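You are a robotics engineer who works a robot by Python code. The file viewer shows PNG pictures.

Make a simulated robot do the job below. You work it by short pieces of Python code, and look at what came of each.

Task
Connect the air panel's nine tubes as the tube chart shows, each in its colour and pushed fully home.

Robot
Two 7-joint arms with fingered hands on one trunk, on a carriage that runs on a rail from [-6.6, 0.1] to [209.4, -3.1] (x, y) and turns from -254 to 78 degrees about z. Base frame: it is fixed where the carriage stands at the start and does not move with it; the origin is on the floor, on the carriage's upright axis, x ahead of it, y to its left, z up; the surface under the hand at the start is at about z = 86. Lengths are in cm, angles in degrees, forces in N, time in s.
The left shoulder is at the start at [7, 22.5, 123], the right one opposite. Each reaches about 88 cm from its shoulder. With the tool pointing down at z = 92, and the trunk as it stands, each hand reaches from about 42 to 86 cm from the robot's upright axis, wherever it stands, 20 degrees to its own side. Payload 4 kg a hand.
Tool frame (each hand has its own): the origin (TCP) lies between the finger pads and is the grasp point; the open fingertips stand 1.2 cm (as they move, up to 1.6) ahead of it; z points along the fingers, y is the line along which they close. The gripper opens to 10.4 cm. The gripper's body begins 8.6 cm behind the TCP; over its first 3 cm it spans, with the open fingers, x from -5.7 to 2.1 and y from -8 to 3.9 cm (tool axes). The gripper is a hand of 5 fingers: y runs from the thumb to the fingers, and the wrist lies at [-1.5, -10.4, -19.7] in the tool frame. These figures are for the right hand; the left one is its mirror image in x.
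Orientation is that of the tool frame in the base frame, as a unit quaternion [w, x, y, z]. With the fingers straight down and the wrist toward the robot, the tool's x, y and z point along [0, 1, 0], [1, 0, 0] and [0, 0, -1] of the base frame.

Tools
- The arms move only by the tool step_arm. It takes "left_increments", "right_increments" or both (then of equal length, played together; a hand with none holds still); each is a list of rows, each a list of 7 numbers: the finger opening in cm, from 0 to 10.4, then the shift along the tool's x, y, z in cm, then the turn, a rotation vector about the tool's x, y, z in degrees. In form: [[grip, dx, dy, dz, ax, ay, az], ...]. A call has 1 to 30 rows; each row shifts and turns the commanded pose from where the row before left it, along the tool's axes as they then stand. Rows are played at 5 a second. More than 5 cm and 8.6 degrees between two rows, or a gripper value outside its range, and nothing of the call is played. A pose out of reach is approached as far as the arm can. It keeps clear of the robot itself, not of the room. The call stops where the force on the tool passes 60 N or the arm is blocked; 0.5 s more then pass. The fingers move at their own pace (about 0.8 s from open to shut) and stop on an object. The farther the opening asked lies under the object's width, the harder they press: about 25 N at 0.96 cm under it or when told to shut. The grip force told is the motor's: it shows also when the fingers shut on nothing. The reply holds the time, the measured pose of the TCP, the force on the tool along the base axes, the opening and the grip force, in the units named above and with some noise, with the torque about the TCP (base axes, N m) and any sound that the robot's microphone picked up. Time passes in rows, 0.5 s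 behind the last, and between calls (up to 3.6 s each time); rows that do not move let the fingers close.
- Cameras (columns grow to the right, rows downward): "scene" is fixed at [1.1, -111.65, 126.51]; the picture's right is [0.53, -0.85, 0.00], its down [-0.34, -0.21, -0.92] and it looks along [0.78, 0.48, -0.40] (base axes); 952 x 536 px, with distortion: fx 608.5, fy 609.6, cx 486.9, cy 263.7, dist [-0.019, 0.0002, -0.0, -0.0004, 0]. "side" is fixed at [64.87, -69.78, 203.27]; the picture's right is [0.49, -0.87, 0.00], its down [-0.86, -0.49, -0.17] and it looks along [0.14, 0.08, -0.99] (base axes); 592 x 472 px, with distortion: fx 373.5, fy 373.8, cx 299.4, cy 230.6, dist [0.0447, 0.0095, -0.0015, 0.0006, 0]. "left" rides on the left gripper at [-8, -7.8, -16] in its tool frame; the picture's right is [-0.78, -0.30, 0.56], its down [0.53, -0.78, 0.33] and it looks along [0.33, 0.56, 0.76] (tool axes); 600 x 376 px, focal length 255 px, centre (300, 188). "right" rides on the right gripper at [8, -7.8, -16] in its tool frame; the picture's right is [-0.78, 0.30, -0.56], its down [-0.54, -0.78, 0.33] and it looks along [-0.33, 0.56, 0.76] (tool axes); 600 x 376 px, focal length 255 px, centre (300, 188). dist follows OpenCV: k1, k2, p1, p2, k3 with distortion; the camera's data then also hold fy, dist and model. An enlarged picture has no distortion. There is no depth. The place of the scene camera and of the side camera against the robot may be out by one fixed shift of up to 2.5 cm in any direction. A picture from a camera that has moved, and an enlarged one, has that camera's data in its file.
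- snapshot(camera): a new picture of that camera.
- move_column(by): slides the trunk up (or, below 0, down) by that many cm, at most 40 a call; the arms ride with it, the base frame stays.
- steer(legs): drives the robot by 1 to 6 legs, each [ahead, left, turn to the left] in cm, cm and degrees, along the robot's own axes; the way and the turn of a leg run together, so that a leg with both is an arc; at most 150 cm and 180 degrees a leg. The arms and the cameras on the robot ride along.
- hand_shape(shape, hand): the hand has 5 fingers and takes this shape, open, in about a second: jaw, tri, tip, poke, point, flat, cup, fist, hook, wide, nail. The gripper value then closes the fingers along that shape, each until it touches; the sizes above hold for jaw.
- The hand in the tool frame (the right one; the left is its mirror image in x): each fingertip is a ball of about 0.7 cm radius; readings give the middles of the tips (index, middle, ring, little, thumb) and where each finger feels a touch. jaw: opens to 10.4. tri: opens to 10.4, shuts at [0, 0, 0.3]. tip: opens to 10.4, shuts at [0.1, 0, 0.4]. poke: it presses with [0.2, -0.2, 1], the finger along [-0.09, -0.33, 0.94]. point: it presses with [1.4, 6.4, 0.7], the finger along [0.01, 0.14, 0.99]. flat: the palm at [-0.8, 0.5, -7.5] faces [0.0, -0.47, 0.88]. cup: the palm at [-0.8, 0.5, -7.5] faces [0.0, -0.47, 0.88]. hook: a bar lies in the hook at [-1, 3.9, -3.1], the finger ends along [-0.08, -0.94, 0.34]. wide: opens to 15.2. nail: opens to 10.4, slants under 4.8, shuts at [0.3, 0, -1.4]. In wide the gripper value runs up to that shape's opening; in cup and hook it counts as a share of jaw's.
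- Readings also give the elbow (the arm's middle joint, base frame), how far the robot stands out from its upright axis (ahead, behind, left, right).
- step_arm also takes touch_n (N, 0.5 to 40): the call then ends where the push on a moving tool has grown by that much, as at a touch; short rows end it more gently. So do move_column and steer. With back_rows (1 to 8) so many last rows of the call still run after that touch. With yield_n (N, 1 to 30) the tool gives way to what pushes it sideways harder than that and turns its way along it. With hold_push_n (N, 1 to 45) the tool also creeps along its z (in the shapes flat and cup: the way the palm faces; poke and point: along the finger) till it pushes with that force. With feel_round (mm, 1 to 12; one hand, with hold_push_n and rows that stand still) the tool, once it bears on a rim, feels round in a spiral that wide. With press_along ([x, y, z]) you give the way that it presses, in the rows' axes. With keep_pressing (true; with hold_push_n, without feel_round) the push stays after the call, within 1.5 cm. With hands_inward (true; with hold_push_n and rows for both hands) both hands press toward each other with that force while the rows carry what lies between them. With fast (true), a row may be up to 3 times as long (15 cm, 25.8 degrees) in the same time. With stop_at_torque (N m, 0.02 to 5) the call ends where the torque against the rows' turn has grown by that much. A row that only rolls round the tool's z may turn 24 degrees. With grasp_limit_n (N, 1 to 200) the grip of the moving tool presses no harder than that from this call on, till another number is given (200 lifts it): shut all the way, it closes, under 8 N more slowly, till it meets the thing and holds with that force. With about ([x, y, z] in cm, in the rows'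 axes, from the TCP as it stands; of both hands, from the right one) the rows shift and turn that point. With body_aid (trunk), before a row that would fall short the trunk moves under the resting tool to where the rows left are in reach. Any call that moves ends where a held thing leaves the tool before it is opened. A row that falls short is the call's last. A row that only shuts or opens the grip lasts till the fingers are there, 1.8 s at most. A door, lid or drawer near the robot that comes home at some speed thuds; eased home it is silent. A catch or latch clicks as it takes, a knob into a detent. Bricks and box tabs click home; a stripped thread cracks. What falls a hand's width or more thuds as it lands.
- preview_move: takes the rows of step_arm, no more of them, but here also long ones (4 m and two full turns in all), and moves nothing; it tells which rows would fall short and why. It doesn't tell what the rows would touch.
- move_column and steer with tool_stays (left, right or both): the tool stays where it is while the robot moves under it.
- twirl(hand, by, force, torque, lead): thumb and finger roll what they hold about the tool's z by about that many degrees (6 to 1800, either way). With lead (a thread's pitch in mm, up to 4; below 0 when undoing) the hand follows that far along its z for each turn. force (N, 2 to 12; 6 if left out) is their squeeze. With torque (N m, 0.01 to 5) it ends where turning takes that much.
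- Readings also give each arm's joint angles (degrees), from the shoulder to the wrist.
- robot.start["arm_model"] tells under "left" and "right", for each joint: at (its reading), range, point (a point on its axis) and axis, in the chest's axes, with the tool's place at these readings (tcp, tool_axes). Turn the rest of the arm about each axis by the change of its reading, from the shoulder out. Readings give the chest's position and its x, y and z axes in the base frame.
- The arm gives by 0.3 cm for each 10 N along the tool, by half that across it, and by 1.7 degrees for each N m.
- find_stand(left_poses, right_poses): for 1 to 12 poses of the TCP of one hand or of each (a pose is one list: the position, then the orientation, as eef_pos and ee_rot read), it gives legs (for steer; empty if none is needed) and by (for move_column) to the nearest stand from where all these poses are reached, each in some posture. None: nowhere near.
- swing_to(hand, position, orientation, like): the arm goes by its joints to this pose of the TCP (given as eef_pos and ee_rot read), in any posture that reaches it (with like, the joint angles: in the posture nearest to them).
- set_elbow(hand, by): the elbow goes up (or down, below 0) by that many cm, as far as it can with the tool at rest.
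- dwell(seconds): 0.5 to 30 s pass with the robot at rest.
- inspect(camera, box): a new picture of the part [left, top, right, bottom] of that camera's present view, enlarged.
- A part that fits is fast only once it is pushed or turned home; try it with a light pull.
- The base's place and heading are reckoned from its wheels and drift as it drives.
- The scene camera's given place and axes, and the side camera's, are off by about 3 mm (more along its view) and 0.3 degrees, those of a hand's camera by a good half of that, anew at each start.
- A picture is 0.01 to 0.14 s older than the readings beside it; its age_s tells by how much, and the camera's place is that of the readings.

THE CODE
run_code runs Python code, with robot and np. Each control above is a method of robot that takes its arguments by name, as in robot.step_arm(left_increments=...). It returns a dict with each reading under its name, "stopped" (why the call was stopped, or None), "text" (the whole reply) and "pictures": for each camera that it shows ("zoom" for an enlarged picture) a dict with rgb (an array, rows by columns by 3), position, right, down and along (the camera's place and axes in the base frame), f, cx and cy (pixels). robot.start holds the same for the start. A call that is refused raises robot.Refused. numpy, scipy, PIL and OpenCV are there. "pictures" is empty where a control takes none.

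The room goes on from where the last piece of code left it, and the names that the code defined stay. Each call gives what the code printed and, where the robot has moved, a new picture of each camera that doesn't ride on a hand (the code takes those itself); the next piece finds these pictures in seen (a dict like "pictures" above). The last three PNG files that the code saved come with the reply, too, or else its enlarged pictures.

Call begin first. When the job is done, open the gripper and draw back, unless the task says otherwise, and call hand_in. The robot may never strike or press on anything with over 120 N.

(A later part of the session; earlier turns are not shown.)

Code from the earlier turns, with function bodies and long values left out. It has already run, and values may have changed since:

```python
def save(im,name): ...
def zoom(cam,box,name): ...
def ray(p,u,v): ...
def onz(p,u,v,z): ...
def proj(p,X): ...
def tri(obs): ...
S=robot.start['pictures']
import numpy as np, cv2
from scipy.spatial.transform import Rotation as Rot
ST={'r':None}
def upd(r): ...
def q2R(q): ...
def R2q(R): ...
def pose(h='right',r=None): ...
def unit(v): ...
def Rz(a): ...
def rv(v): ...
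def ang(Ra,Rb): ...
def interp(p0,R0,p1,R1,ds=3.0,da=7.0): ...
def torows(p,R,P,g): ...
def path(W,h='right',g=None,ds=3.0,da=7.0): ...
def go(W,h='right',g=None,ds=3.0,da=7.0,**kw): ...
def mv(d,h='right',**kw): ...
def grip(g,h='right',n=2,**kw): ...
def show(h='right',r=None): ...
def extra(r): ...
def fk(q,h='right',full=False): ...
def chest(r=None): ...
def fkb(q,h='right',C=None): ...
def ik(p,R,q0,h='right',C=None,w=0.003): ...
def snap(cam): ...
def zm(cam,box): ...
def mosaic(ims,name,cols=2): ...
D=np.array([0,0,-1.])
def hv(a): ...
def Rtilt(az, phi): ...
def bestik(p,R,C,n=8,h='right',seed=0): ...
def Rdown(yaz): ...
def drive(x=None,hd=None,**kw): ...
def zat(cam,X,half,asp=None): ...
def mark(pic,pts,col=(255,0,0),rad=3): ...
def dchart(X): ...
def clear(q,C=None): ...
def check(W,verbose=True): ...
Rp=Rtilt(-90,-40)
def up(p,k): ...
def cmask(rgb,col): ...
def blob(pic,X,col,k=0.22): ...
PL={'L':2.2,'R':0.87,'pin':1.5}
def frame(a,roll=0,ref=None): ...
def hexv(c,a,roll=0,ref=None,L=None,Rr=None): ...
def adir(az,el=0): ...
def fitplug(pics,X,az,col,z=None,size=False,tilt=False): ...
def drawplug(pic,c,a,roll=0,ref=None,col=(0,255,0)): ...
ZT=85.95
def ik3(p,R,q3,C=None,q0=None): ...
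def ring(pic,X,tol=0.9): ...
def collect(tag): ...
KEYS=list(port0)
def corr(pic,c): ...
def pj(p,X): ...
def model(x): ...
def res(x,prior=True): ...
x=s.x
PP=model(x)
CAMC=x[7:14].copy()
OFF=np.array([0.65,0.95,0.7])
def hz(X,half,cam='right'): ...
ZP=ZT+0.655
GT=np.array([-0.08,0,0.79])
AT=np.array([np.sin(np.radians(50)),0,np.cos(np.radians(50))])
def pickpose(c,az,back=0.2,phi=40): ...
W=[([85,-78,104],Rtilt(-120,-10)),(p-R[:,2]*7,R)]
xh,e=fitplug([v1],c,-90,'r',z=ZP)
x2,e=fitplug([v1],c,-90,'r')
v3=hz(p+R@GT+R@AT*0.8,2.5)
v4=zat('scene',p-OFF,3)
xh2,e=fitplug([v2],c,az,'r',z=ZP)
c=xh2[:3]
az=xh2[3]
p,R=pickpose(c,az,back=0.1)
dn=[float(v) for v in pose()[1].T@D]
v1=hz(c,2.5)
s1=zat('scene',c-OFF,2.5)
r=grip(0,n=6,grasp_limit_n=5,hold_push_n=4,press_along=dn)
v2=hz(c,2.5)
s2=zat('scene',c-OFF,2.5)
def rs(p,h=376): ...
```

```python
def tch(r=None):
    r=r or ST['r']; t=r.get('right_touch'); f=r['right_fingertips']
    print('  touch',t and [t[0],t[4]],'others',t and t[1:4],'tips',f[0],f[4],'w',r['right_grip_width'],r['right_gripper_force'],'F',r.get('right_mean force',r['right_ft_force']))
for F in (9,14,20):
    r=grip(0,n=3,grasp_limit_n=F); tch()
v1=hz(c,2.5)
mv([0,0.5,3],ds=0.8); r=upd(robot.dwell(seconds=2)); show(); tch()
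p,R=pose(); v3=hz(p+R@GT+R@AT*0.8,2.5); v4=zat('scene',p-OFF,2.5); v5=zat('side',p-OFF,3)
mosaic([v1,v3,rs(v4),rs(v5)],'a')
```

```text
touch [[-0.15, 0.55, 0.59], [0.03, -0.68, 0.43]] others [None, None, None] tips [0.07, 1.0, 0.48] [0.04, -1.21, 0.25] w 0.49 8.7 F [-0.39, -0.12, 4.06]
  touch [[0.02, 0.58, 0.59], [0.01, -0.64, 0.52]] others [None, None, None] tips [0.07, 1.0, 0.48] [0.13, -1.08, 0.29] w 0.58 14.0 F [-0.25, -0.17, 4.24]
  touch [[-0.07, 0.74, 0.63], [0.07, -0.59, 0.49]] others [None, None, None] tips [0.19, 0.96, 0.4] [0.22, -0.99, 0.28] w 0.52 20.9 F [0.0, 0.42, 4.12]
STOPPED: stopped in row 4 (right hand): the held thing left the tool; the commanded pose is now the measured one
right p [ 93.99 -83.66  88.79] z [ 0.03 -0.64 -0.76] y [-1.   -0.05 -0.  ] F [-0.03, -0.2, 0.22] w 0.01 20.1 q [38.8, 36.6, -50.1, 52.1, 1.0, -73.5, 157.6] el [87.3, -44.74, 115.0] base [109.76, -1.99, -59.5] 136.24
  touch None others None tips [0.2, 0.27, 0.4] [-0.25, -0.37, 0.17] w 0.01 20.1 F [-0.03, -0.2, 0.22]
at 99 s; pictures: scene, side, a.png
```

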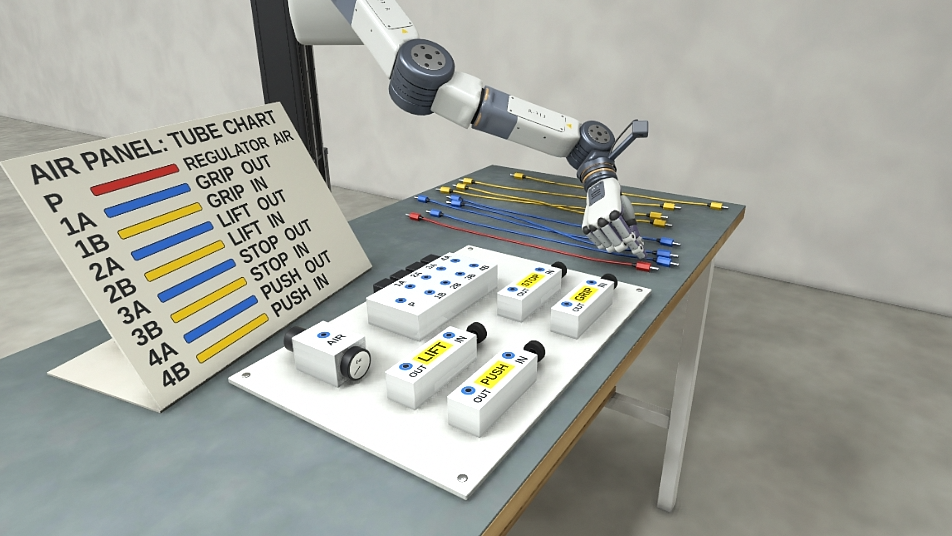

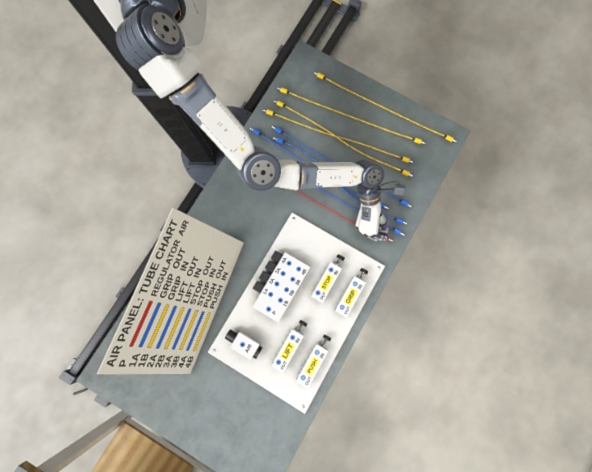

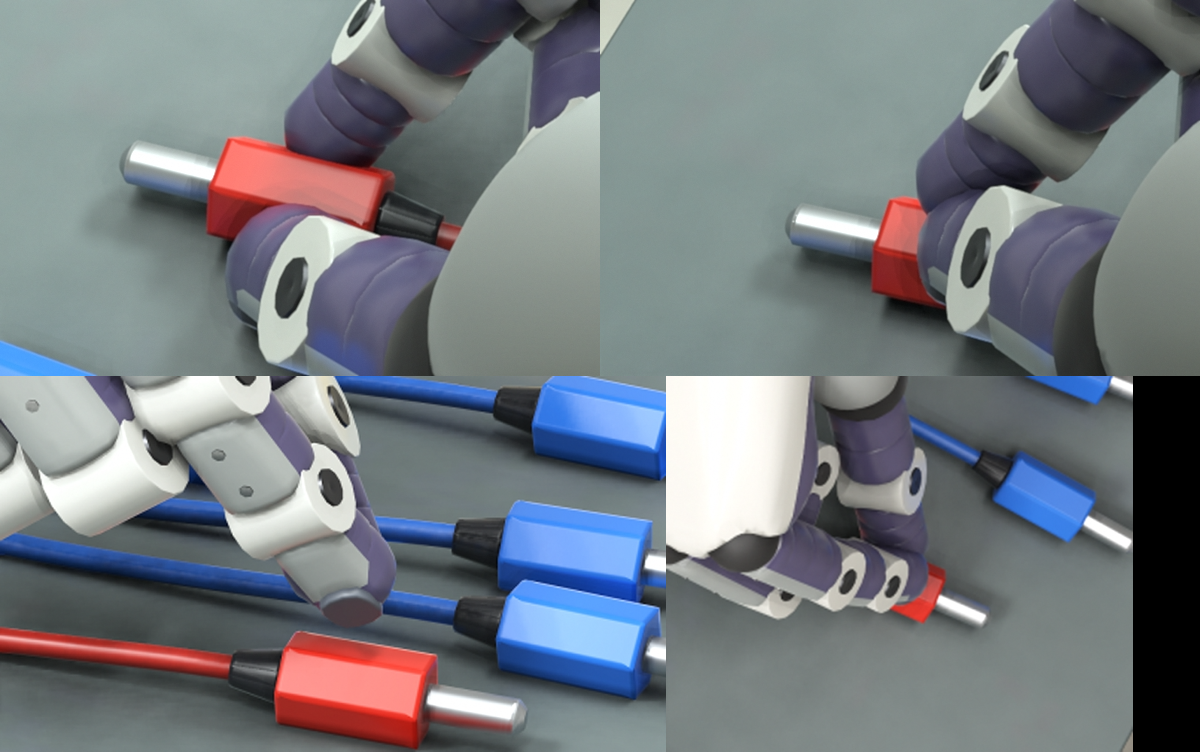

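```python
def locate(c,az,col,R=None):
    v=hz(c,3); x,e=fitplug([v],c,az,col,z=ZP); return x[:3],x[3],e,v
def dnv(): return [float(v) for v in pose()[1].T@D]
grip(2.7,n=3); p,R=pickpose(c,az); go([(p+[0,0,2.5]-hv(az)*2.5,R)])
c,az,e,v0=locate(c,az,'r'); print(c,az,e)
p,R=pickpose(c,az,back=0.1); go([(p+[0,0,0.6],R)],ds=1,g=2.3)
r=mv([0,0,-1.2],ds=0.15,touch_n=1.5)
r=upd(robot.step_arm(right_increments=[[2.3,0,0,0,0,0,0]]*6,hold_push_n=7,press_along=dnv())); show(); tch()
r=grip(0,n=6,grasp_limit_n=5,hold_push_n=7,press_along=dnv()); show(); tch()
v1=hz(c,2.5)
ims=[]
for i in range(4):
    mv([0,0,0.35]); tch(); 
for i in range(3):
    upd(robot.dwell(seconds=3)); tch()
p,R=pose(); v3=hz(p+R@GT+R@AT*0.8,2.5); v4=zat('scene',p-OFF,2.5); v5=zat('side',p-OFF,3)
mosaic([v1,v3,rs(v4),rs(v5)],'a')
```

```text
[ 94.38 -84.12  86.61] -84.68569983193166 0.008302709213649737
STOPPED: stopped in row 7 (right hand): the force on the tool changed by as much as was asked; the commanded pose now lies on the row's line, as far along as the tool got
right p [ 94.29 -83.52  87.16] z [ 0.06 -0.64 -0.77] y [-1.  -0.1  0. ] F [-0.2, 0.68, 5.76] w 2.26 0.2 q [37.7, 35.6, -49.8, 49.9, -0.6, -69.5, 157.3] el [87.03, -44.28, 114.57] base [109.76, -1.99, -59.5] 136.37
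  touch [[-0.5, 1.92, 1.04], [-0.5, -2.13, 1.06]] others [None, None, None] tips [-0.01, 1.83, 0.35] [0.05, -1.88, 0.3] w 2.26 0.2 F [-0.2, 0.68, 5.76]
right p [ 94.33 -83.54  87.12] z [ 0.06 -0.64 -0.77] y [-1.  -0.1  0. ] F [-0.22, 0.34, 6.69] w 0.65 4.5 q [37.7, 35.5, -49.8, 49.7, -0.7, -69.5, 157.3] el [87.03, -44.28, 114.57] base [109.76, -1.99, -59.5] 136.36
  touch [[-0.08, 0.72, 0.69], [-0.09, -0.99, 0.71]] others [None, None, None] tips [0.17, 0.97, 0.42] [0.15, -1.26, 0.37] w 0.65 4.5 F [-0.22, 0.34, 6.69]
miss 0.32 0.2
  touch [[-0.04, 0.5, 0.61], [-0.14, -0.88, 0.56]] others [None, None, None] tips [0.17, 0.97, 0.42] [0.08, -1.28, 0.37] w 0.59 4.8 F [0.0, 0.5, 1.9]
  touch [[-0.03, 0.37, 0.5], [0.05, -0.66, 0.42]] others [None, None, None] tips [0.13, 0.62, 0.28] [0.05, -0.9, 0.14] w 0.49 3.0 F [-0.3, -0.6, 1.7]
  touch [[0.06, 0.23, 0.5], [0.01, -0.42, 0.32]] others [None, None, None] tips [0.24, 0.6, 0.36] [0.09, -0.81, 0.26] w 0.46 3.1 F [-0.7, 0.0, 0.9]
  touch [[0.0, 0.03, 0.7], None] others [None, None, None] tips [0.28, 0.47, 0.42] [-0.02, -0.95, 0.17] w 0.24 0.0 F [0.0, 0.1, 0.0]
  touch None others None tips [0.27, 0.27, 0.34] [-0.05, -0.76, 0.26] w 0.01 3.2 F [0.13, 0.09, 1.02]
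  touch None others None tips [0.27, 0.27, 0.34] [-0.05, -0.76, 0.26] w 0.01 2.6 F [0.15, 0.06, 1.11]
  touch None others None tips [0.27, 0.27, 0.34] [-0.05, -0.76, 0.26] w 0.01 2.7 F [0.26, 0.02, 1.2]
at 119 s; pictures: scene, side, a.png
```

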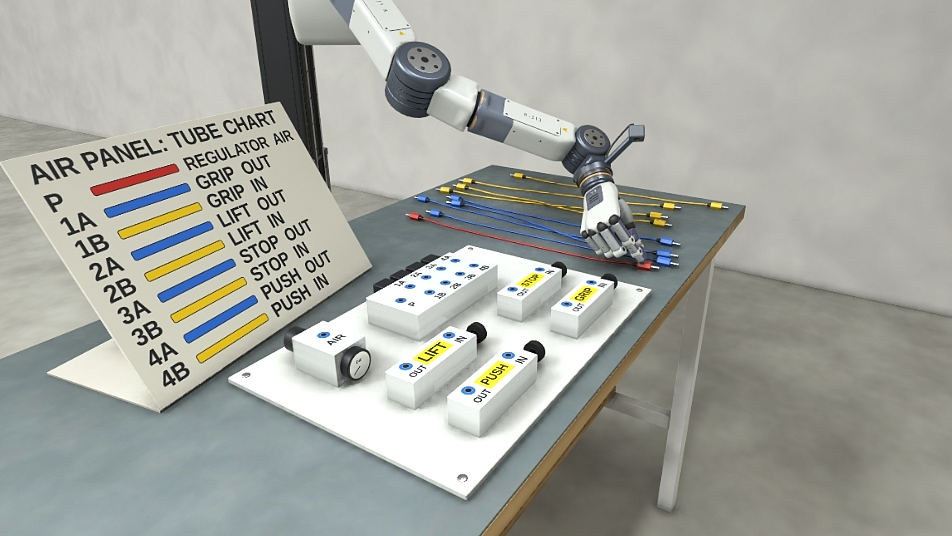

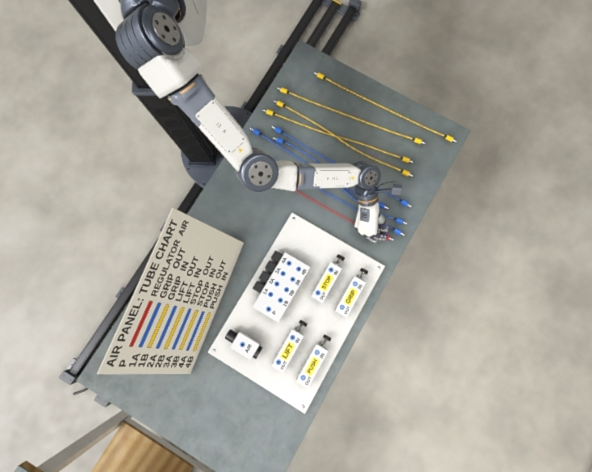

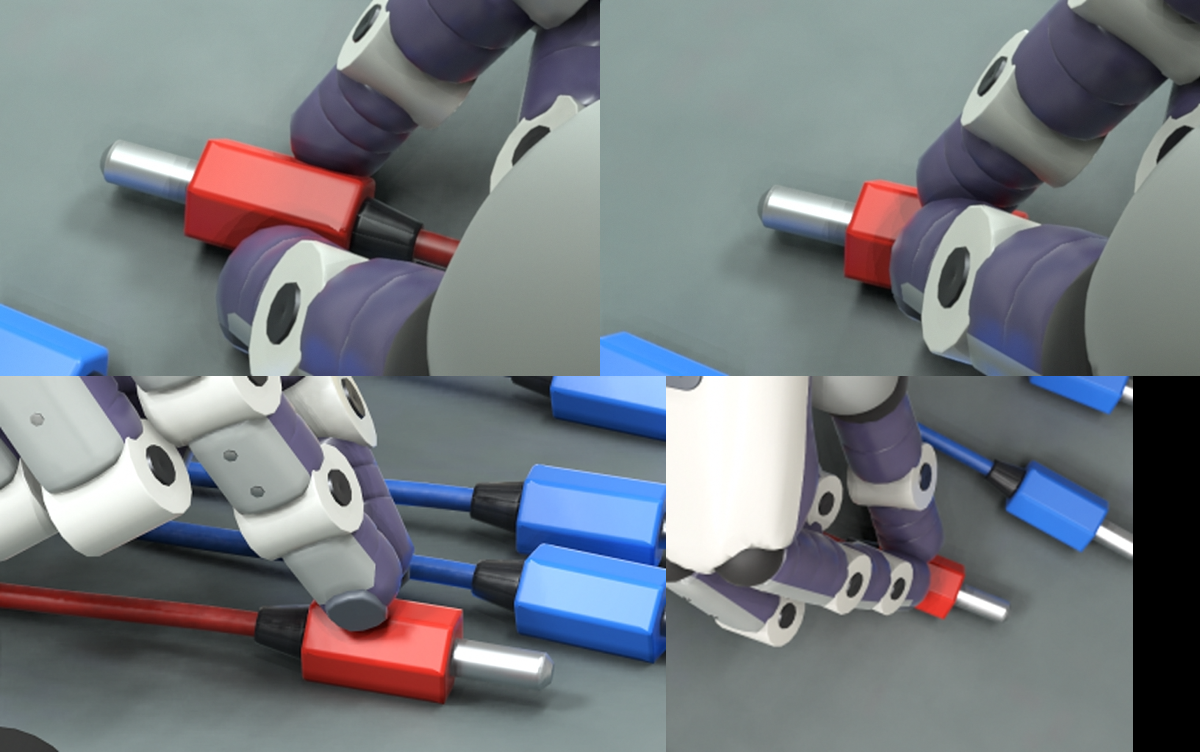

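```python
grip(2.7,n=2,grasp_limit_n=200); mv([0,2,8])
T=np.array([86,-72,106.]); y=unit(S['scene']['position']+OFF-T); x=unit(np.cross(y,D)); R1=np.stack([x,y,np.cross(x,y)],1)
go([(T,R1)]); 
r=upd(robot.hand_shape(shape='nail',hand='right'))
for g in (4,2.5,1.4,0.5): r=grip(g,n=2); print(g,r['right_fingertips'],r['right_grip_width'])
grip(1.4); p,R=pose(); a=zat('scene',p-OFF-R[:,2]*3,4.5); h1=hz(p-R[:,2]*1.4,2.5)
R2=R1@rv([0,0,90]); check([(T,R2)]); go([(T,R2)]); show()
p,R=pose(); b=zat('scene',p-OFF-R[:,2]*3,3.5)
r=upd(robot.hand_shape(shape='tip',hand='right')); grip(1.4); b2=zat('scene',p-OFF-R[:,2]*2,3.5)
mosaic([rs(a,420),h1,rs(b,420),rs(b2,420)],'a')
```

```text
miss 0.33 0.2
4 [[0.11, 2.69, -1.36], [-0.85, -0.39, -4.67], [-2.5, -0.83, -5.48], [-3.61, -0.88, -6.26], [0.22, -2.7, -1.55]] 4.06
2.5 [[0.3, 1.9, -1.31], [-0.89, -0.35, -4.73], [-2.47, -0.65, -5.56], [-3.63, -0.79, -6.11], [0.28, -1.98, -1.52]] 2.4
1.4 [[0.32, 1.43, -1.38], [-0.89, -0.35, -4.73], [-2.47, -0.65, -5.56], [-3.72, -0.78, -6.18], [0.2, -1.51, -1.51]] 1.37
0.5 [[0.39, 0.9, -1.4], [-0.81, -0.4, -4.67], [-2.52, -0.63, -5.66], [-3.6, -0.82, -6.24], [0.37, -0.9, -1.57]] 0.4
n 13 chart 14.9 ikerr 2.66 elbow z 127 jmargin 3 q [  91.   38. -144.   30.  123. -107.  169.] | every row is in reach
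right p [ 86.   -72.06 105.91] z [-0.21 -0.09 -0.97] y [-0.42  0.91  0.01] F [-0.3, -0.2, -0.2] w 1.43 0.1 q [62.6, 7.6, 57.4, 51.5, -82.9, -115.3, 131.6] el [103.77, -48.23, 121.87] base [109.77, -1.99, -59.5] 136.39
at 139 s; pictures: scene, side, a.png
```

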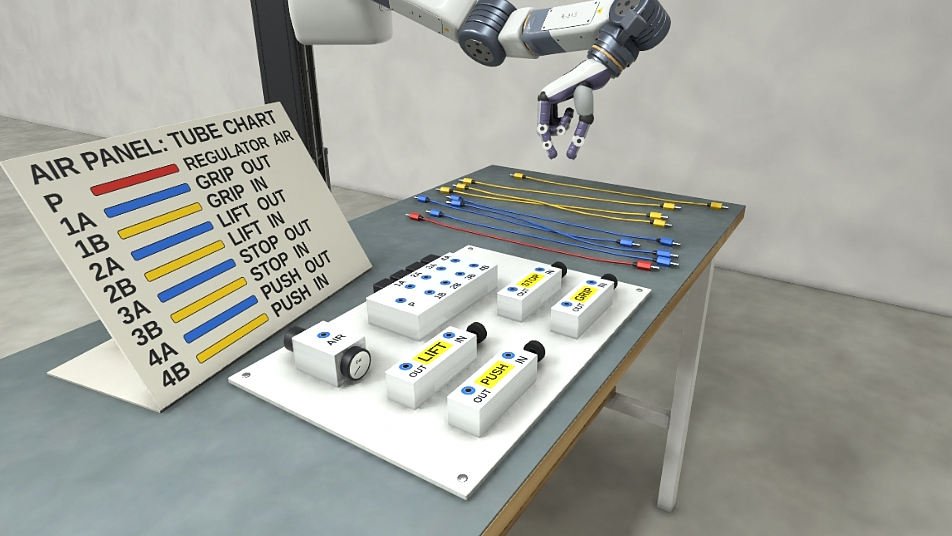

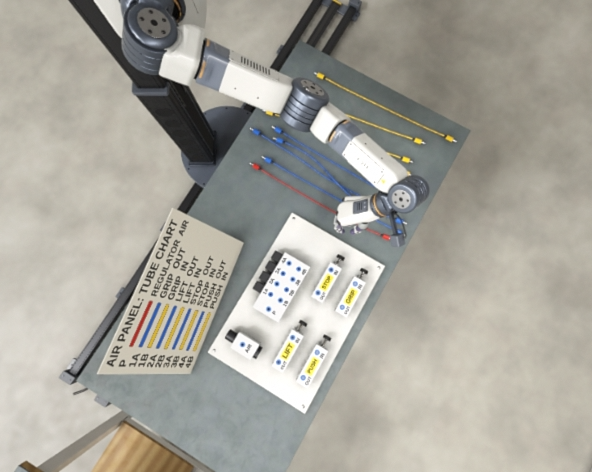

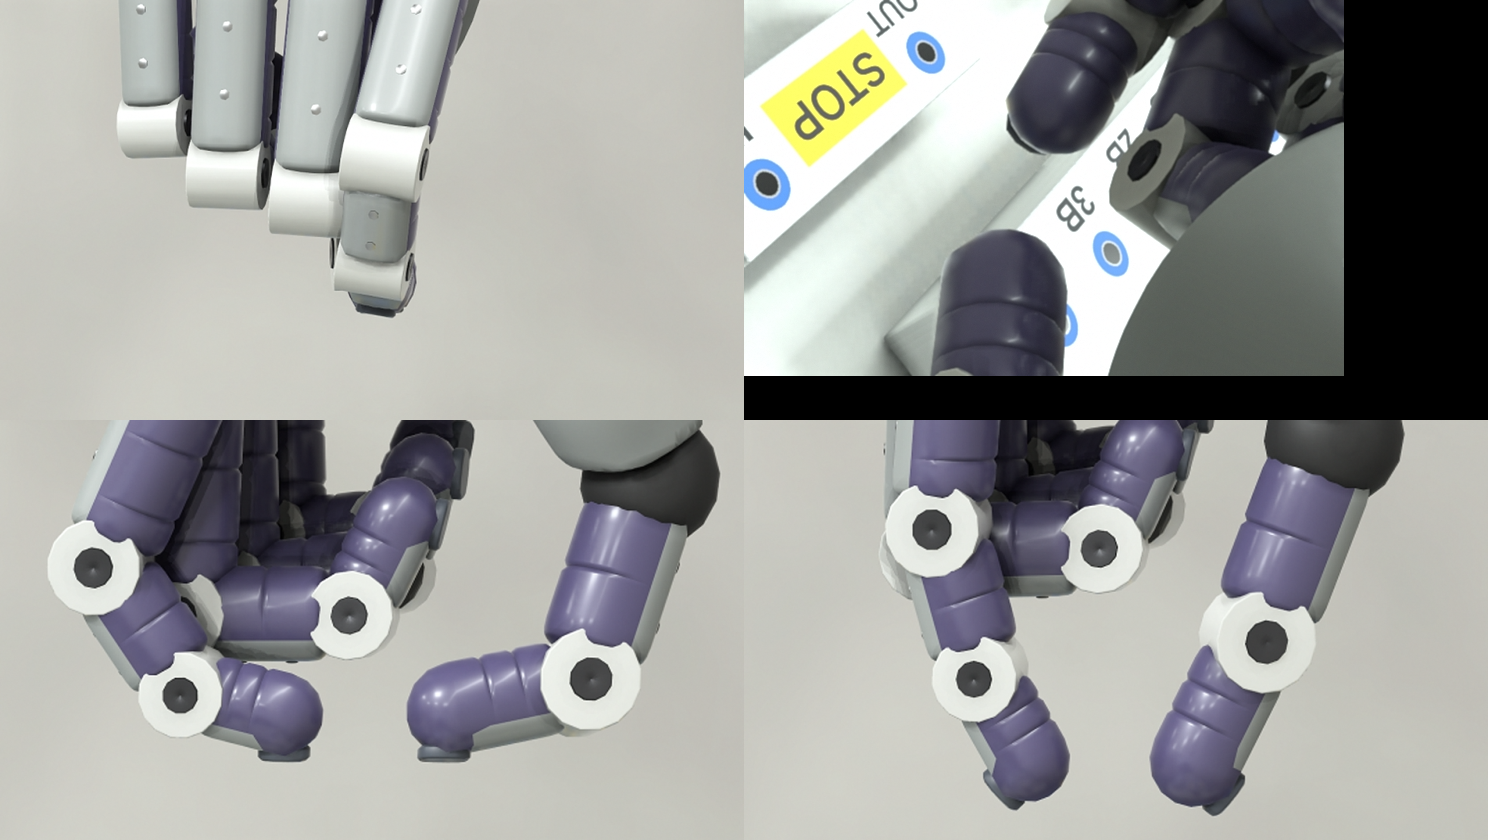

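```python
def safe(W,mc=4,**kw):
    m,e,t=check(W,False)
    if m<mc or e>0.3 or 'every row' not in t:
        print('NOT SAFE',m,e,t); raise RuntimeError('unsafe path')
    return go(W,**kw)
T=np.array([90,-76,104.]); q,e=ik3(T,Rp,-45); print(q,e)
r=upd(robot.swing_to(hand='right',position=list(map(float,T)),orientation=R2q(Rp),like=list(map(float,q)))); show()
p,R=pickpose(c,az); safe([(p+[0,0,2.5]-hv(az)*2.5,R)],g=2.7)
c,az,e,v0=locate(c,az,'r'); print(c,az,e)
def seat(c,az,back,phi,g,push=4):
    p,R=pickpose(c,az,back=back,phi=phi); go([(p+[0,0,0.6],R)],ds=1,g=g)
    r=mv([0,0,-1.3],ds=0.15,touch_n=1.5)
    r=upd(robot.step_arm(right_increments=[[g,0,0,0,0,0,0]]*5,hold_push_n=push,press_along=dnv())); tch()
seat(c,az,1.65,40,2.0)
r=grip(0,n=6,grasp_limit_n=6,hold_push_n=4,press_along=dnv()); show(); tch()
v1=hz(c,2.5)
mv([0,0,1.2],ds=0.6); tch()
for i in range(3):
    upd(robot.dwell(seconds=3)); tch()
p,R=pose(); v3=hz(p+R@GT+R@AT*1.5,2.5); v4=zat('scene',p-OFF,2.5); v5=zat('side',p-OFF,3)
mosaic([v1,v3,rs(v4),rs(v5)],'a')
```

```text
[ 32.77  59.99 -45.    95.93  13.97 -99.7  158.53] 9.586129884914571e-13
right p [ 89.95 -75.98 103.94] z [-0.   -0.64 -0.77] y [-1.  0.  0.] F [-1.1, 0.5, 0.3] w 1.48 0.1 q [33.5, 60.2, -45.8, 95.9, 14.4, -99.8, 158.8] el [75.06, -43.38, 121.8] base [109.76, -1.99, -59.5] 136.2
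[ 94.67 -84.18  86.61] -83.34581742736745 0.01101454066925615
STOPPED: stopped in row 7 (right hand): the force on the tool changed by as much as was asked; the commanded pose now lies on the row's line, as far along as the tool got
  touch [[-0.51, 1.61, 1.07], [-0.36, -1.79, 1.11]] others [None, None, None] tips [-0.08, 1.55, 0.29] [0.12, -1.72, 0.33] w 2.0 0.0 F [-0.02, 0.05, 2.33]
right p [ 94.39 -82.16  87.21] z [ 0.07 -0.64 -0.77] y [-0.99 -0.11  0.  ] F [-0.18, 0.61, 4.21] w 0.0 5.2 q [37.0, 38.7, -54.3, 55.5, 2.3, -71.6, 160.0] el [85.71, -44.04, 115.04] base [109.76, -1.99, -59.5] 136.29
  touch [[0.07, 0.08, 0.71], [-0.08, -0.61, 0.78]] others [None, None, None] tips [0.12, 0.47, 0.36] [0.02, -0.89, 0.42] w 0.0 5.2 F [-0.18, 0.61, 4.21]
miss 0.38 0.3
  touch None others None tips [0.18, 0.21, 0.43] [0.02, -0.63, 0.38] w 0.0 5.6 F [-0.4, -0.2, -0.2]
  touch None others None tips [0.18, 0.21, 0.43] [-0.04, -0.62, 0.42] w 0.0 5.4 F [-0.1, -0.01, -0.09]
  touch None others None tips [0.18, 0.21, 0.43] [-0.04, -0.62, 0.42] w 0.0 5.6 F [-0.03, -0.03, 0.17]
  touch None others None tips [0.18, 0.21, 0.43] [-0.04, -0.62, 0.42] w 0.0 6.6 F [0.0, 0.02, -0.07]
at 161 s; pictures: scene, side, a.png
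```

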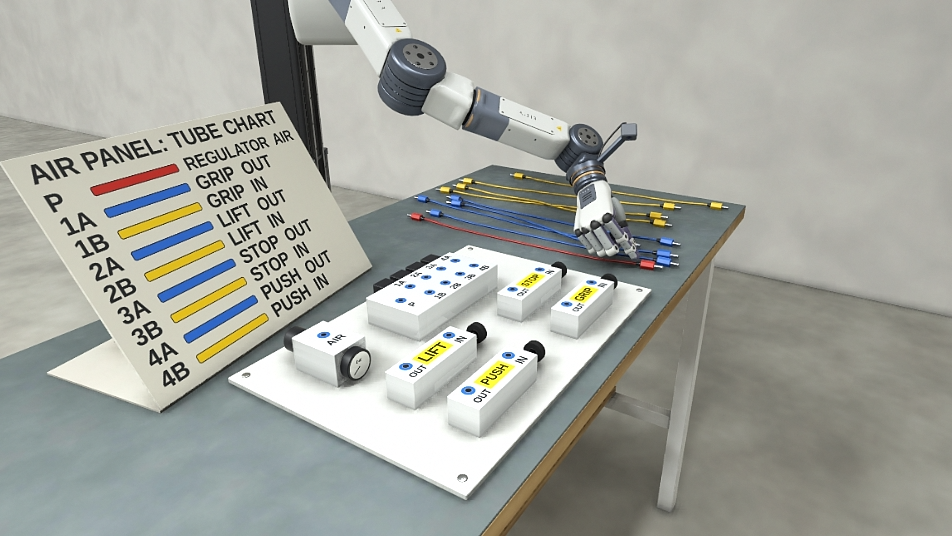

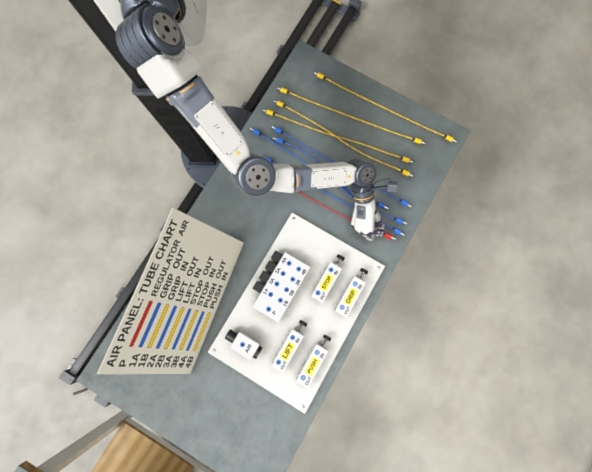

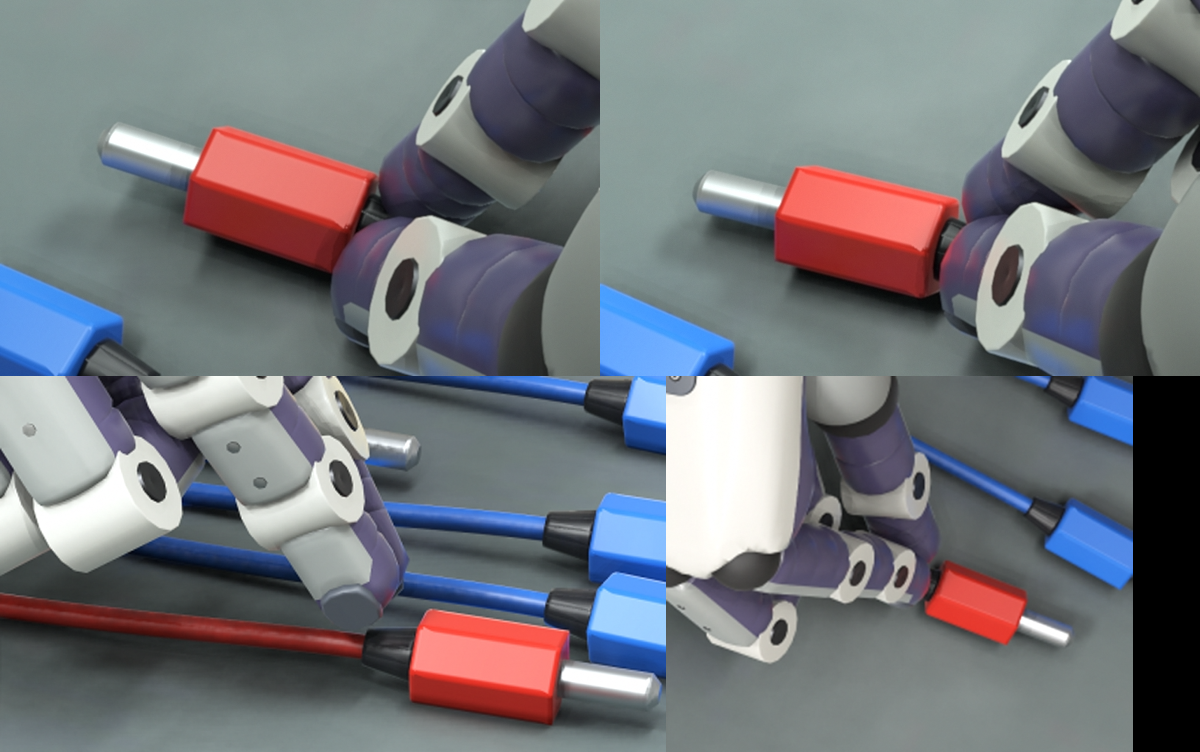

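```python
grip(2.7,n=2,grasp_limit_n=200); p,R=pickpose(c,az); safe([(p+[0,0,2.5]-hv(az)*2.5,R)],g=2.7)
c,az,e,v0=locate(c,az,'r'); print(c,az,e)
def Rtilt0(az,phi):
    return Rtilt(az,-max(phi,1e-6))
def pickpose(c,az,back=0.2,phi=40,roll=0):
    R=Rot.from_rotvec(hv(az)*roll,degrees=True).as_matrix()@Rtilt0(az,phi)
    return np.array(c)-hv(az)*back-R@np.array([0.05,0,0.4])+[0,0,0.3],R
p,R=pickpose(c,az,0.1,0); print(p); safe([(p+[0,0,2.5],R)],g=2.1); show()
seat(c,az,0.1,0,2.1,push=5)
r=grip(0,n=6,grasp_limit_n=5,hold_push_n=5,press_along=dnv()); show(); tch()
v1=hz(c,2.5)
mv([0,0,1.6],ds=0.8); tch()
for i in range(3):
    upd(robot.dwell(seconds=3)); tch()
p,R=pose(); v3=hz(p+R@GT,2.5); v4=zat('scene',p-OFF-[0,0,1],2.5); v5=zat('side',p-OFF,3)
mosaic([v1,v3,rs(v4),rs(v5)],'a')
```

```text
[ 95.19 -84.46  86.6 ] -82.38816431360924 0.014395952549612356
[ 95.17 -84.31  87.3 ]
NOT SAFE 14.936724410490129 1.7018495033718941 right hand would fall short: row 6 (row 6: the arm is stretched; short by 0.7 cm and 6.0 degrees; the last pose is in reach with the trunk moved by -10.0 cm; with body_aid the robot looks for a place from which the rows are in reach)
Traceback (most recent call last):
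  File "code27", line 8, in <module>
    p,R=pickpose(c,az,0.1,0); print(p); safe([(p+[0,0,2.5],R)],g=2.1); show()
                                        ~~~~^^^^^^^^^^^^^^^^^^^^^^^^^
  File "code26", line 4, in safe
    print('NOT SAFE',m,e,t); raise RuntimeError('unsafe path')
                             ^^^^^^^^^^^^^^^^^^^^^^^^^^^^^^^^^
RuntimeError: unsafe path
at 165 s; pictures: scene, side, 288_zoom.png
```

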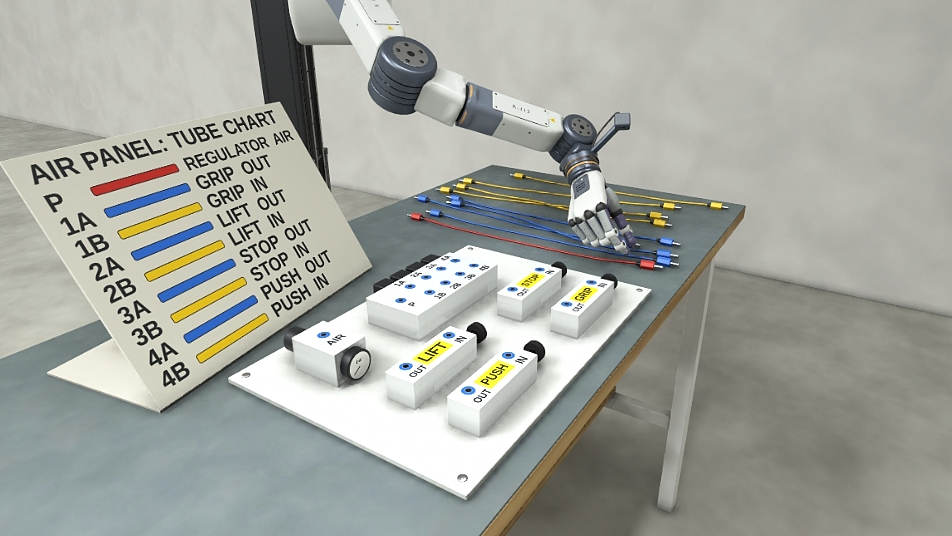

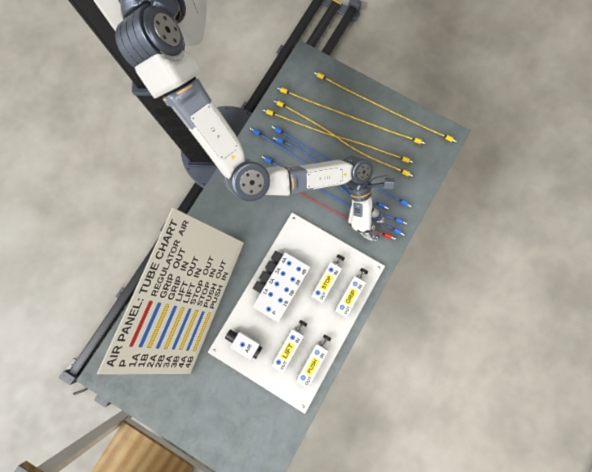

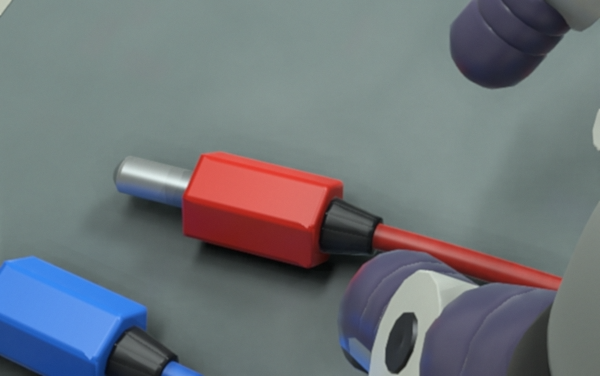

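```python
mv([0,0,3]); upd(robot.move_column(by=-11,tool_stays='right')); show()
p,R=pickpose(c,az); safe([(p+[0,0,2.5]-hv(az)*2.5,R)],g=2.7)
c,az,e,v0=locate(c,az,'r'); print(c,az,e)
p,R=pickpose(c,az,0.1,0); print(p); safe([(p+[0,0,2.5],R)],g=2.0); show()
seat(c,az,0.1,0,2.0,push=5)
r=grip(0,n=6,grasp_limit_n=5,hold_push_n=5,press_along=dnv()); show(); tch()
v1=hz(c,2.5)
mv([-0.5,0,1.6],ds=0.8); tch()
for i in range(3):
    upd(robot.dwell(seconds=3)); tch()
p,R=pose(); v3=hz(p+R@GT,2.5); v4=zat('scene',p-OFF-[0,0,1],2.5); v5=zat('side',p-OFF,3)
mosaic([v1,v3,rs(v4),rs(v5)],'a')
```

```text
right p [ 94.37 -80.95  92.72] z [ 0.08 -0.64 -0.77] y [-0.99 -0.11 -0.  ] F [0.1, -0.6, 0.0] w 2.6 0.1 q [40.4, 53.4, -48.5, 85.3, 11.3, -92.3, 151.1] el [78.81, -45.44, 109.77] base [109.76, -1.99, -59.5] 125.31
[ 95.27 -84.48  86.61] -82.50191107211995 0.011119699955104112
[ 95.25 -84.33  87.31]
right p [ 95.29 -84.47  90.02] z [ 0. -0. -1.] y [-0.99 -0.13 -0.  ] F [0.0, -0.1, -0.5] w 2.02 0.1 q [67.2, 29.2, -51.3, 24.9, 21.8, -92.4, 105.9] el [95.09, -51.3, 114.75] base [109.76, -1.99, -59.5] 125.32
miss 0.46 0.5
STOPPED: stopped in row 6 (right hand): the force on the tool changed by as much as was asked; the commanded pose now lies on the row's line, as far along as the tool got
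  touch [[0.35, 1.89, 1.23], [0.39, -2.1, 1.26]] others [None, None, None] tips [0.02, 1.75, 0.39] [0.06, -1.81, 0.3] w 2.09 0.1 F [-0.22, 0.11, 4.09]
right p [ 95.39 -84.2   87.28] z [-0. -0. -1.] y [-0.99 -0.14  0.  ] F [1.45, 0.27, 4.99] w 0.94 5.1 q [67.5, 25.5, -51.4, 16.5, 20.9, -86.6, 105.2] el [97.44, -51.38, 114.53] base [109.76, -1.99, -59.5] 125.31
  touch [[0.09, 0.71, 0.63], [0.09, -1.1, 0.82]] others [None, None, None] tips [0.08, 1.14, 0.42] [0.06, -1.3, 0.33] w 0.94 5.1 F [1.45, 0.27, 4.99]
STOPPED: stopped in row 3 (right hand): the held thing left the tool; the commanded pose is now the measured one
  touch None others None tips [0.12, 0.74, 0.39] [0.01, -0.56, 0.25] w 0.0 5.1 F [0.2, -0.6, 0.0]
  touch None others None tips [0.15, 0.59, 0.42] [0.03, -0.58, 0.32] w 0.0 4.4 F [0.03, 0.02, -0.03]
  touch None others None tips [0.15, 0.59, 0.42] [0.03, -0.58, 0.32] w 0.0 5.2 F [0.0, -0.12, -0.03]
  touch None others None tips [0.15, 0.59, 0.42] [0.03, -0.58, 0.32] w 0.0 4.8 F [-0.17, 0.03, 0.06]
at 187 s; pictures: scene, side, a.png
```

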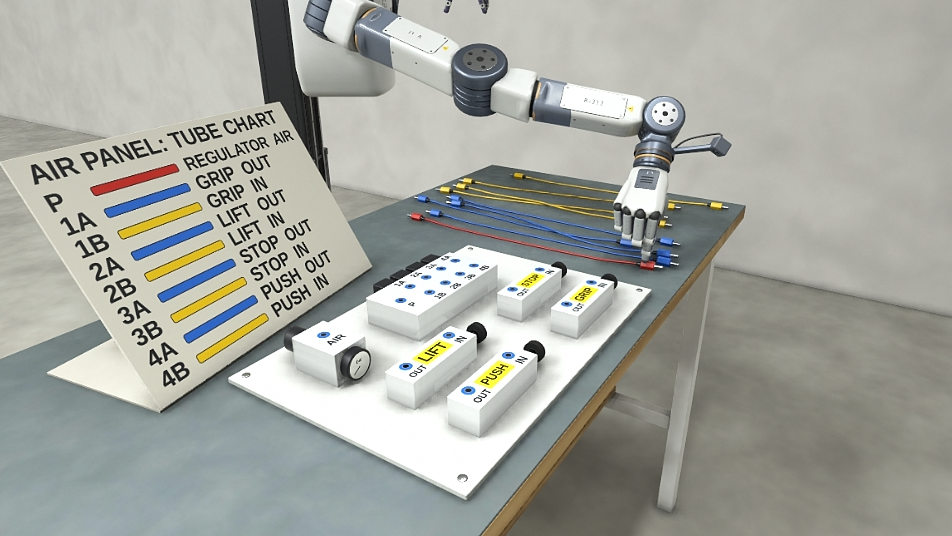

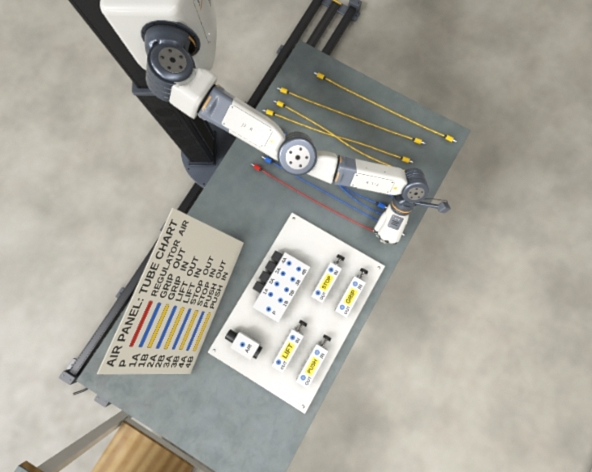

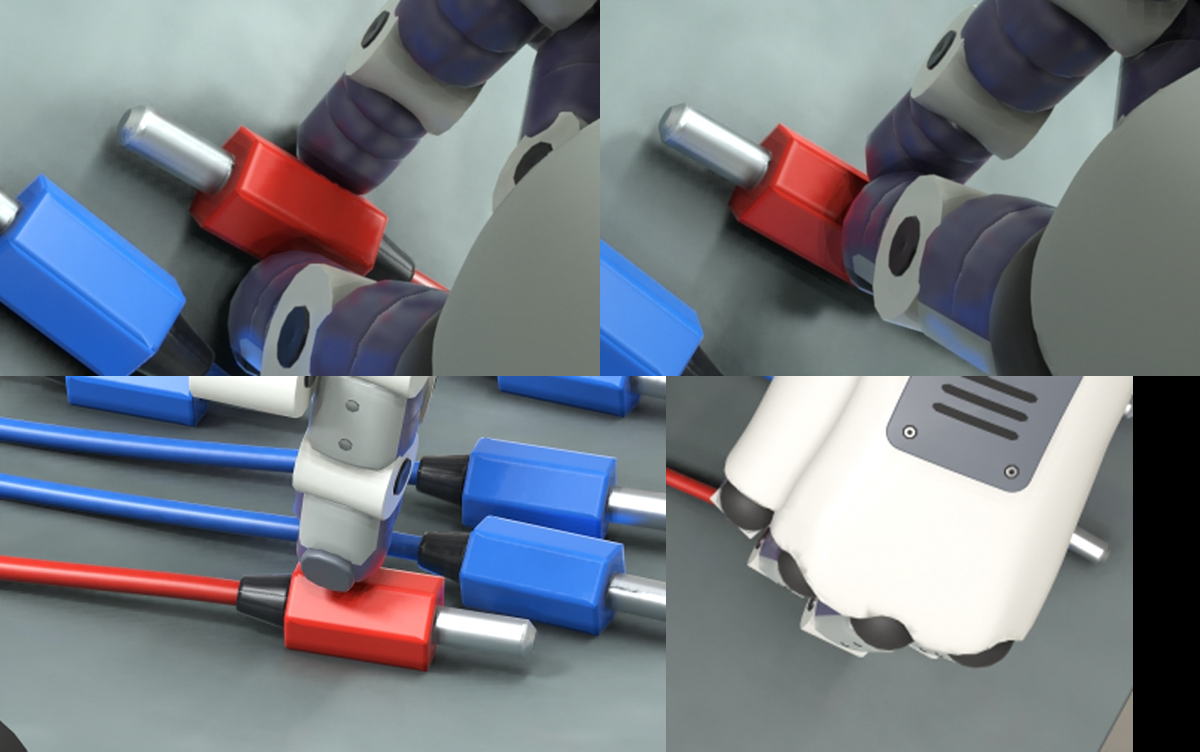

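```python
grip(2.3,n=2,grasp_limit_n=200); p,R=pickpose(c,az,0.1,25); safe([(p+[0,0,2.5]-hv(az)*3.5,R)],g=2.3)
c,az,e,v0=locate(c,az,'r'); print(c,az,e)
p,R=pickpose(c,az,0.1,25); go([(p+[0,0,2],R)],g=2.0); go([(p+[0,0,0.15],R)],ds=1); grip(1.4)
c=np.array([92.0,-83.8,ZP]); az=-90; p,R=pickpose(c,az,0.1,25); go([(p+[0,0,0.15],R)],ds=0.6,da=2); grip(2.3)
go([(p+[0,0,2.5]-hv(az)*3.5,R)])
c,az,e,v0=locate(c,az,'r'); print(c,az,e)
mv([0,0,3]); r=upd(robot.hand_shape(shape='nail',hand='right')); grip(2.5)
def nailpose(c,az,back=0.0,phi=0,roll=0):
    R=Rot.from_rotvec(hv(az)*roll,degrees=True).as_matrix()@Rtilt0(az,phi)
    return np.array(c)-hv(az)*back-R@np.array([0.28,-0.03,-1.42])+[0,0,0.2],R
p,R=nailpose(c,az); safe([(p+[0,0,2.5],R)]); go([(p+[0,0,0.5],R)],ds=1); show()
v1=hz(c,3); mosaic([v0,v1,rs(zat('scene',c-OFF,4))],'a',3)
```

```text
[ 95.22 -84.57  86.61] -82.49174862286453 0.015281428239671015
[ 92.31 -83.89  86.61] -91.34526345299197 0.020133407841034272
miss 1.54 0.5
right p [ 92.16 -83.54  87.42] z [ 0.   -0.01 -1.  ] y [-1.    0.02 -0.  ] F [0.2, -0.6, 0.2] w 2.44 0.0 q [69.3, 25.3, -47.5, 9.9, 18.5, -87.2, 108.8] el [97.78, -51.38, 115.63] base [109.77, -1.99, -59.5] 125.28
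at 202 s; pictures: scene, side, a.png
```

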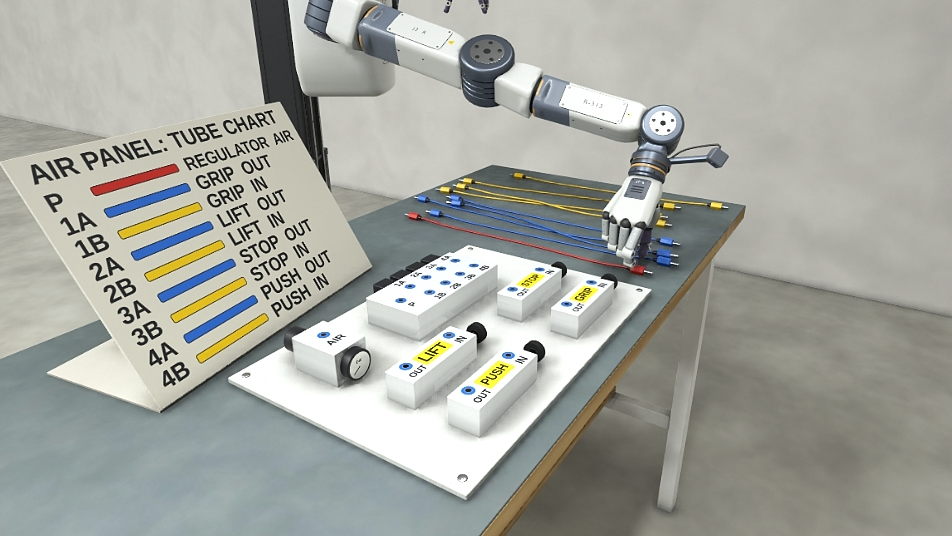

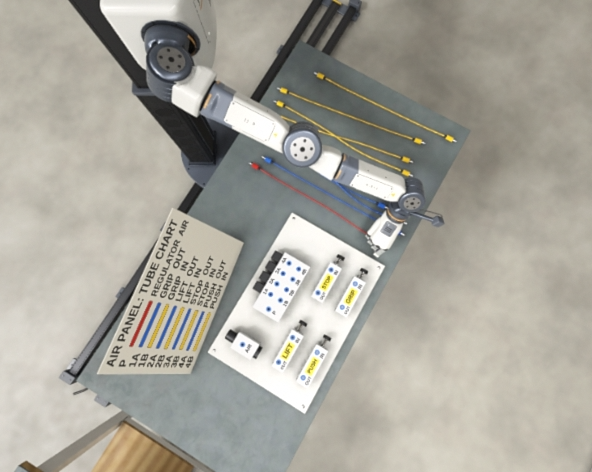

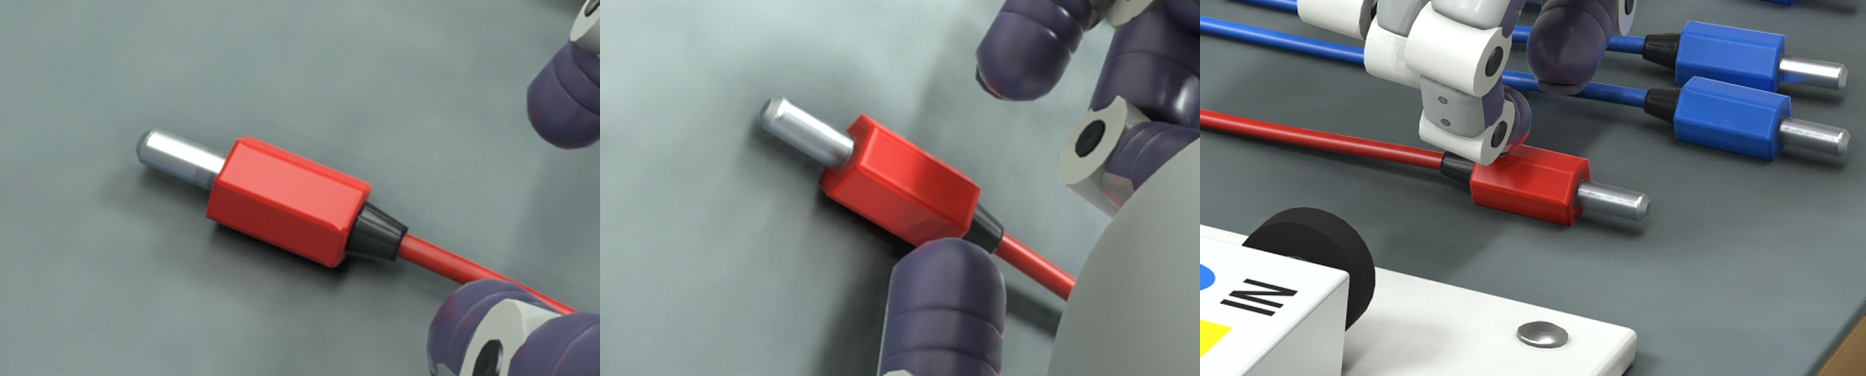

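```python
mv([0,0,1.5]); upd(robot.move_column(by=-9,tool_stays='right')); show()
v1=hz(c,3); xx,e=fitplug([v1],c,az,'r',z=ZP); print(xx,e); c,az=xx[:3],xx[3]
p,R=nailpose(c,az); safe([(p+[0,0,1.5],R)]); go([(p+[0,0,0.5],R)],ds=1); show()
r=mv([0,0,-1.2],ds=0.15,touch_n=1.5)
r=upd(robot.step_arm(right_increments=[[2.5,0,0,0,0,0,0]]*4,hold_push_n=3)); show(); tch()
r=grip(0,n=6,grasp_limit_n=5,hold_push_n=3); show(); tch()
v1=hz(c,2.5)
mv([0,0,1.6],ds=0.8); tch()
for i in range(3):
    upd(robot.dwell(seconds=3)); tch()
p,R=pose(); v3=hz(p+R@[0.3,0,-1.3],2.5); v4=zat('scene',p-OFF+[0,0,1.2],2.5); v5=zat('side',p-OFF,3)
mosaic([v1,v3,rs(v4),rs(v5)],'a')
```

```text
right p [ 92.13 -83.33  89.02] z [ 0.   -0.01 -1.  ] y [-1.    0.02 -0.  ] F [0.3, 1.0, -0.3] w 2.44 0.0 q [70.0, 36.3, -48.2, 36.4, 21.9, -107.3, 108.7] el [91.19, -52.05, 108.2] base [109.76, -1.99, -59.5] 116.37
[ 92.42 -83.77  86.61 -90.87   2.16   0.75  -0.    -0.  ] 0.019303425325899442
right p [ 92.5  -83.5   85.84] z [-0.  0. -1.] y [-1.    0.01  0.  ] F [0.6, 0.0, -0.2] w 2.44 0.0 q [68.6, 33.8, -48.2, 31.5, 21.2, -102.9, 108.8] el [92.64, -51.97, 106.93] base [109.76, -1.99, -59.5] 116.38
STOPPED: stopped in row 6 (right hand): the force on the tool changed by as much as was asked; the commanded pose now lies on the row's line, as far along as the tool got
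right p [ 92.45 -83.54  85.34] z [-0.  0. -1.] y [-1.    0.01  0.  ] F [-0.25, 0.17, 2.11] w 2.48 0.0 q [68.2, 33.7, -48.0, 31.1, 21.0, -102.2, 109.1] el [92.61, -51.92, 106.67] base [109.76, -1.99, -59.5] 116.44
  touch [[0.62, 1.51, -0.64], [0.24, -2.02, -0.74]] others [None, None, None] tips [0.19, 2.02, -1.41] [0.13, -2.04, -1.53] w 2.48 0.0 F [-0.25, 0.17, 2.11]
right p [ 92.44 -83.43  85.37] z [-0.  0. -1.] y [-1.    0.02  0.  ] F [-0.54, 0.19, 3.18] w 1.06 4.5 q [68.1, 33.7, -48.0, 31.1, 21.0, -102.2, 109.1] el [92.61, -51.92, 106.67] base [109.76, -1.99, -59.5] 116.44
  touch [[0.46, 0.86, -1.18], [0.27, -0.79, -1.25]] others [None, None, None] tips [0.35, 1.09, -1.35] [0.3, -1.42, -1.44] w 1.06 4.5 F [-0.54, 0.19, 3.18]
miss 0.36 0.2
  touch [[0.34, 0.7, -1.28], [0.33, -0.81, -1.3]] others [None, None, None] tips [0.38, 1.02, -1.24] [0.3, -1.42, -1.44] w 0.98 5.3 F [-0.1, 0.3, 0.0]
  touch [[0.37, 0.64, -1.33], [0.24, -0.98, -1.34]] others [None, None, None] tips [0.36, 1.1, -1.4] [0.3, -1.42, -1.44] w 1.04 5.3 F [0.04, -0.1, -0.34]
  touch [[0.39, 0.44, -1.32], [0.42, -0.87, -1.44]] others [None, None, None] tips [0.4, 1.0, -1.45] [0.3, -1.42, -1.44] w 0.8 4.6 F [0.06, 0.17, -0.01]
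  touch [[0.34, 0.46, -1.38], [0.32, -0.9, -1.32]] others [None, None, None] tips [0.28, 1.0, -1.4] [0.25, -1.44, -1.53] w 0.77 5.1 F [-0.09, 0.0, -0.04]
at 221 s; pictures: scene, side, a.png
```

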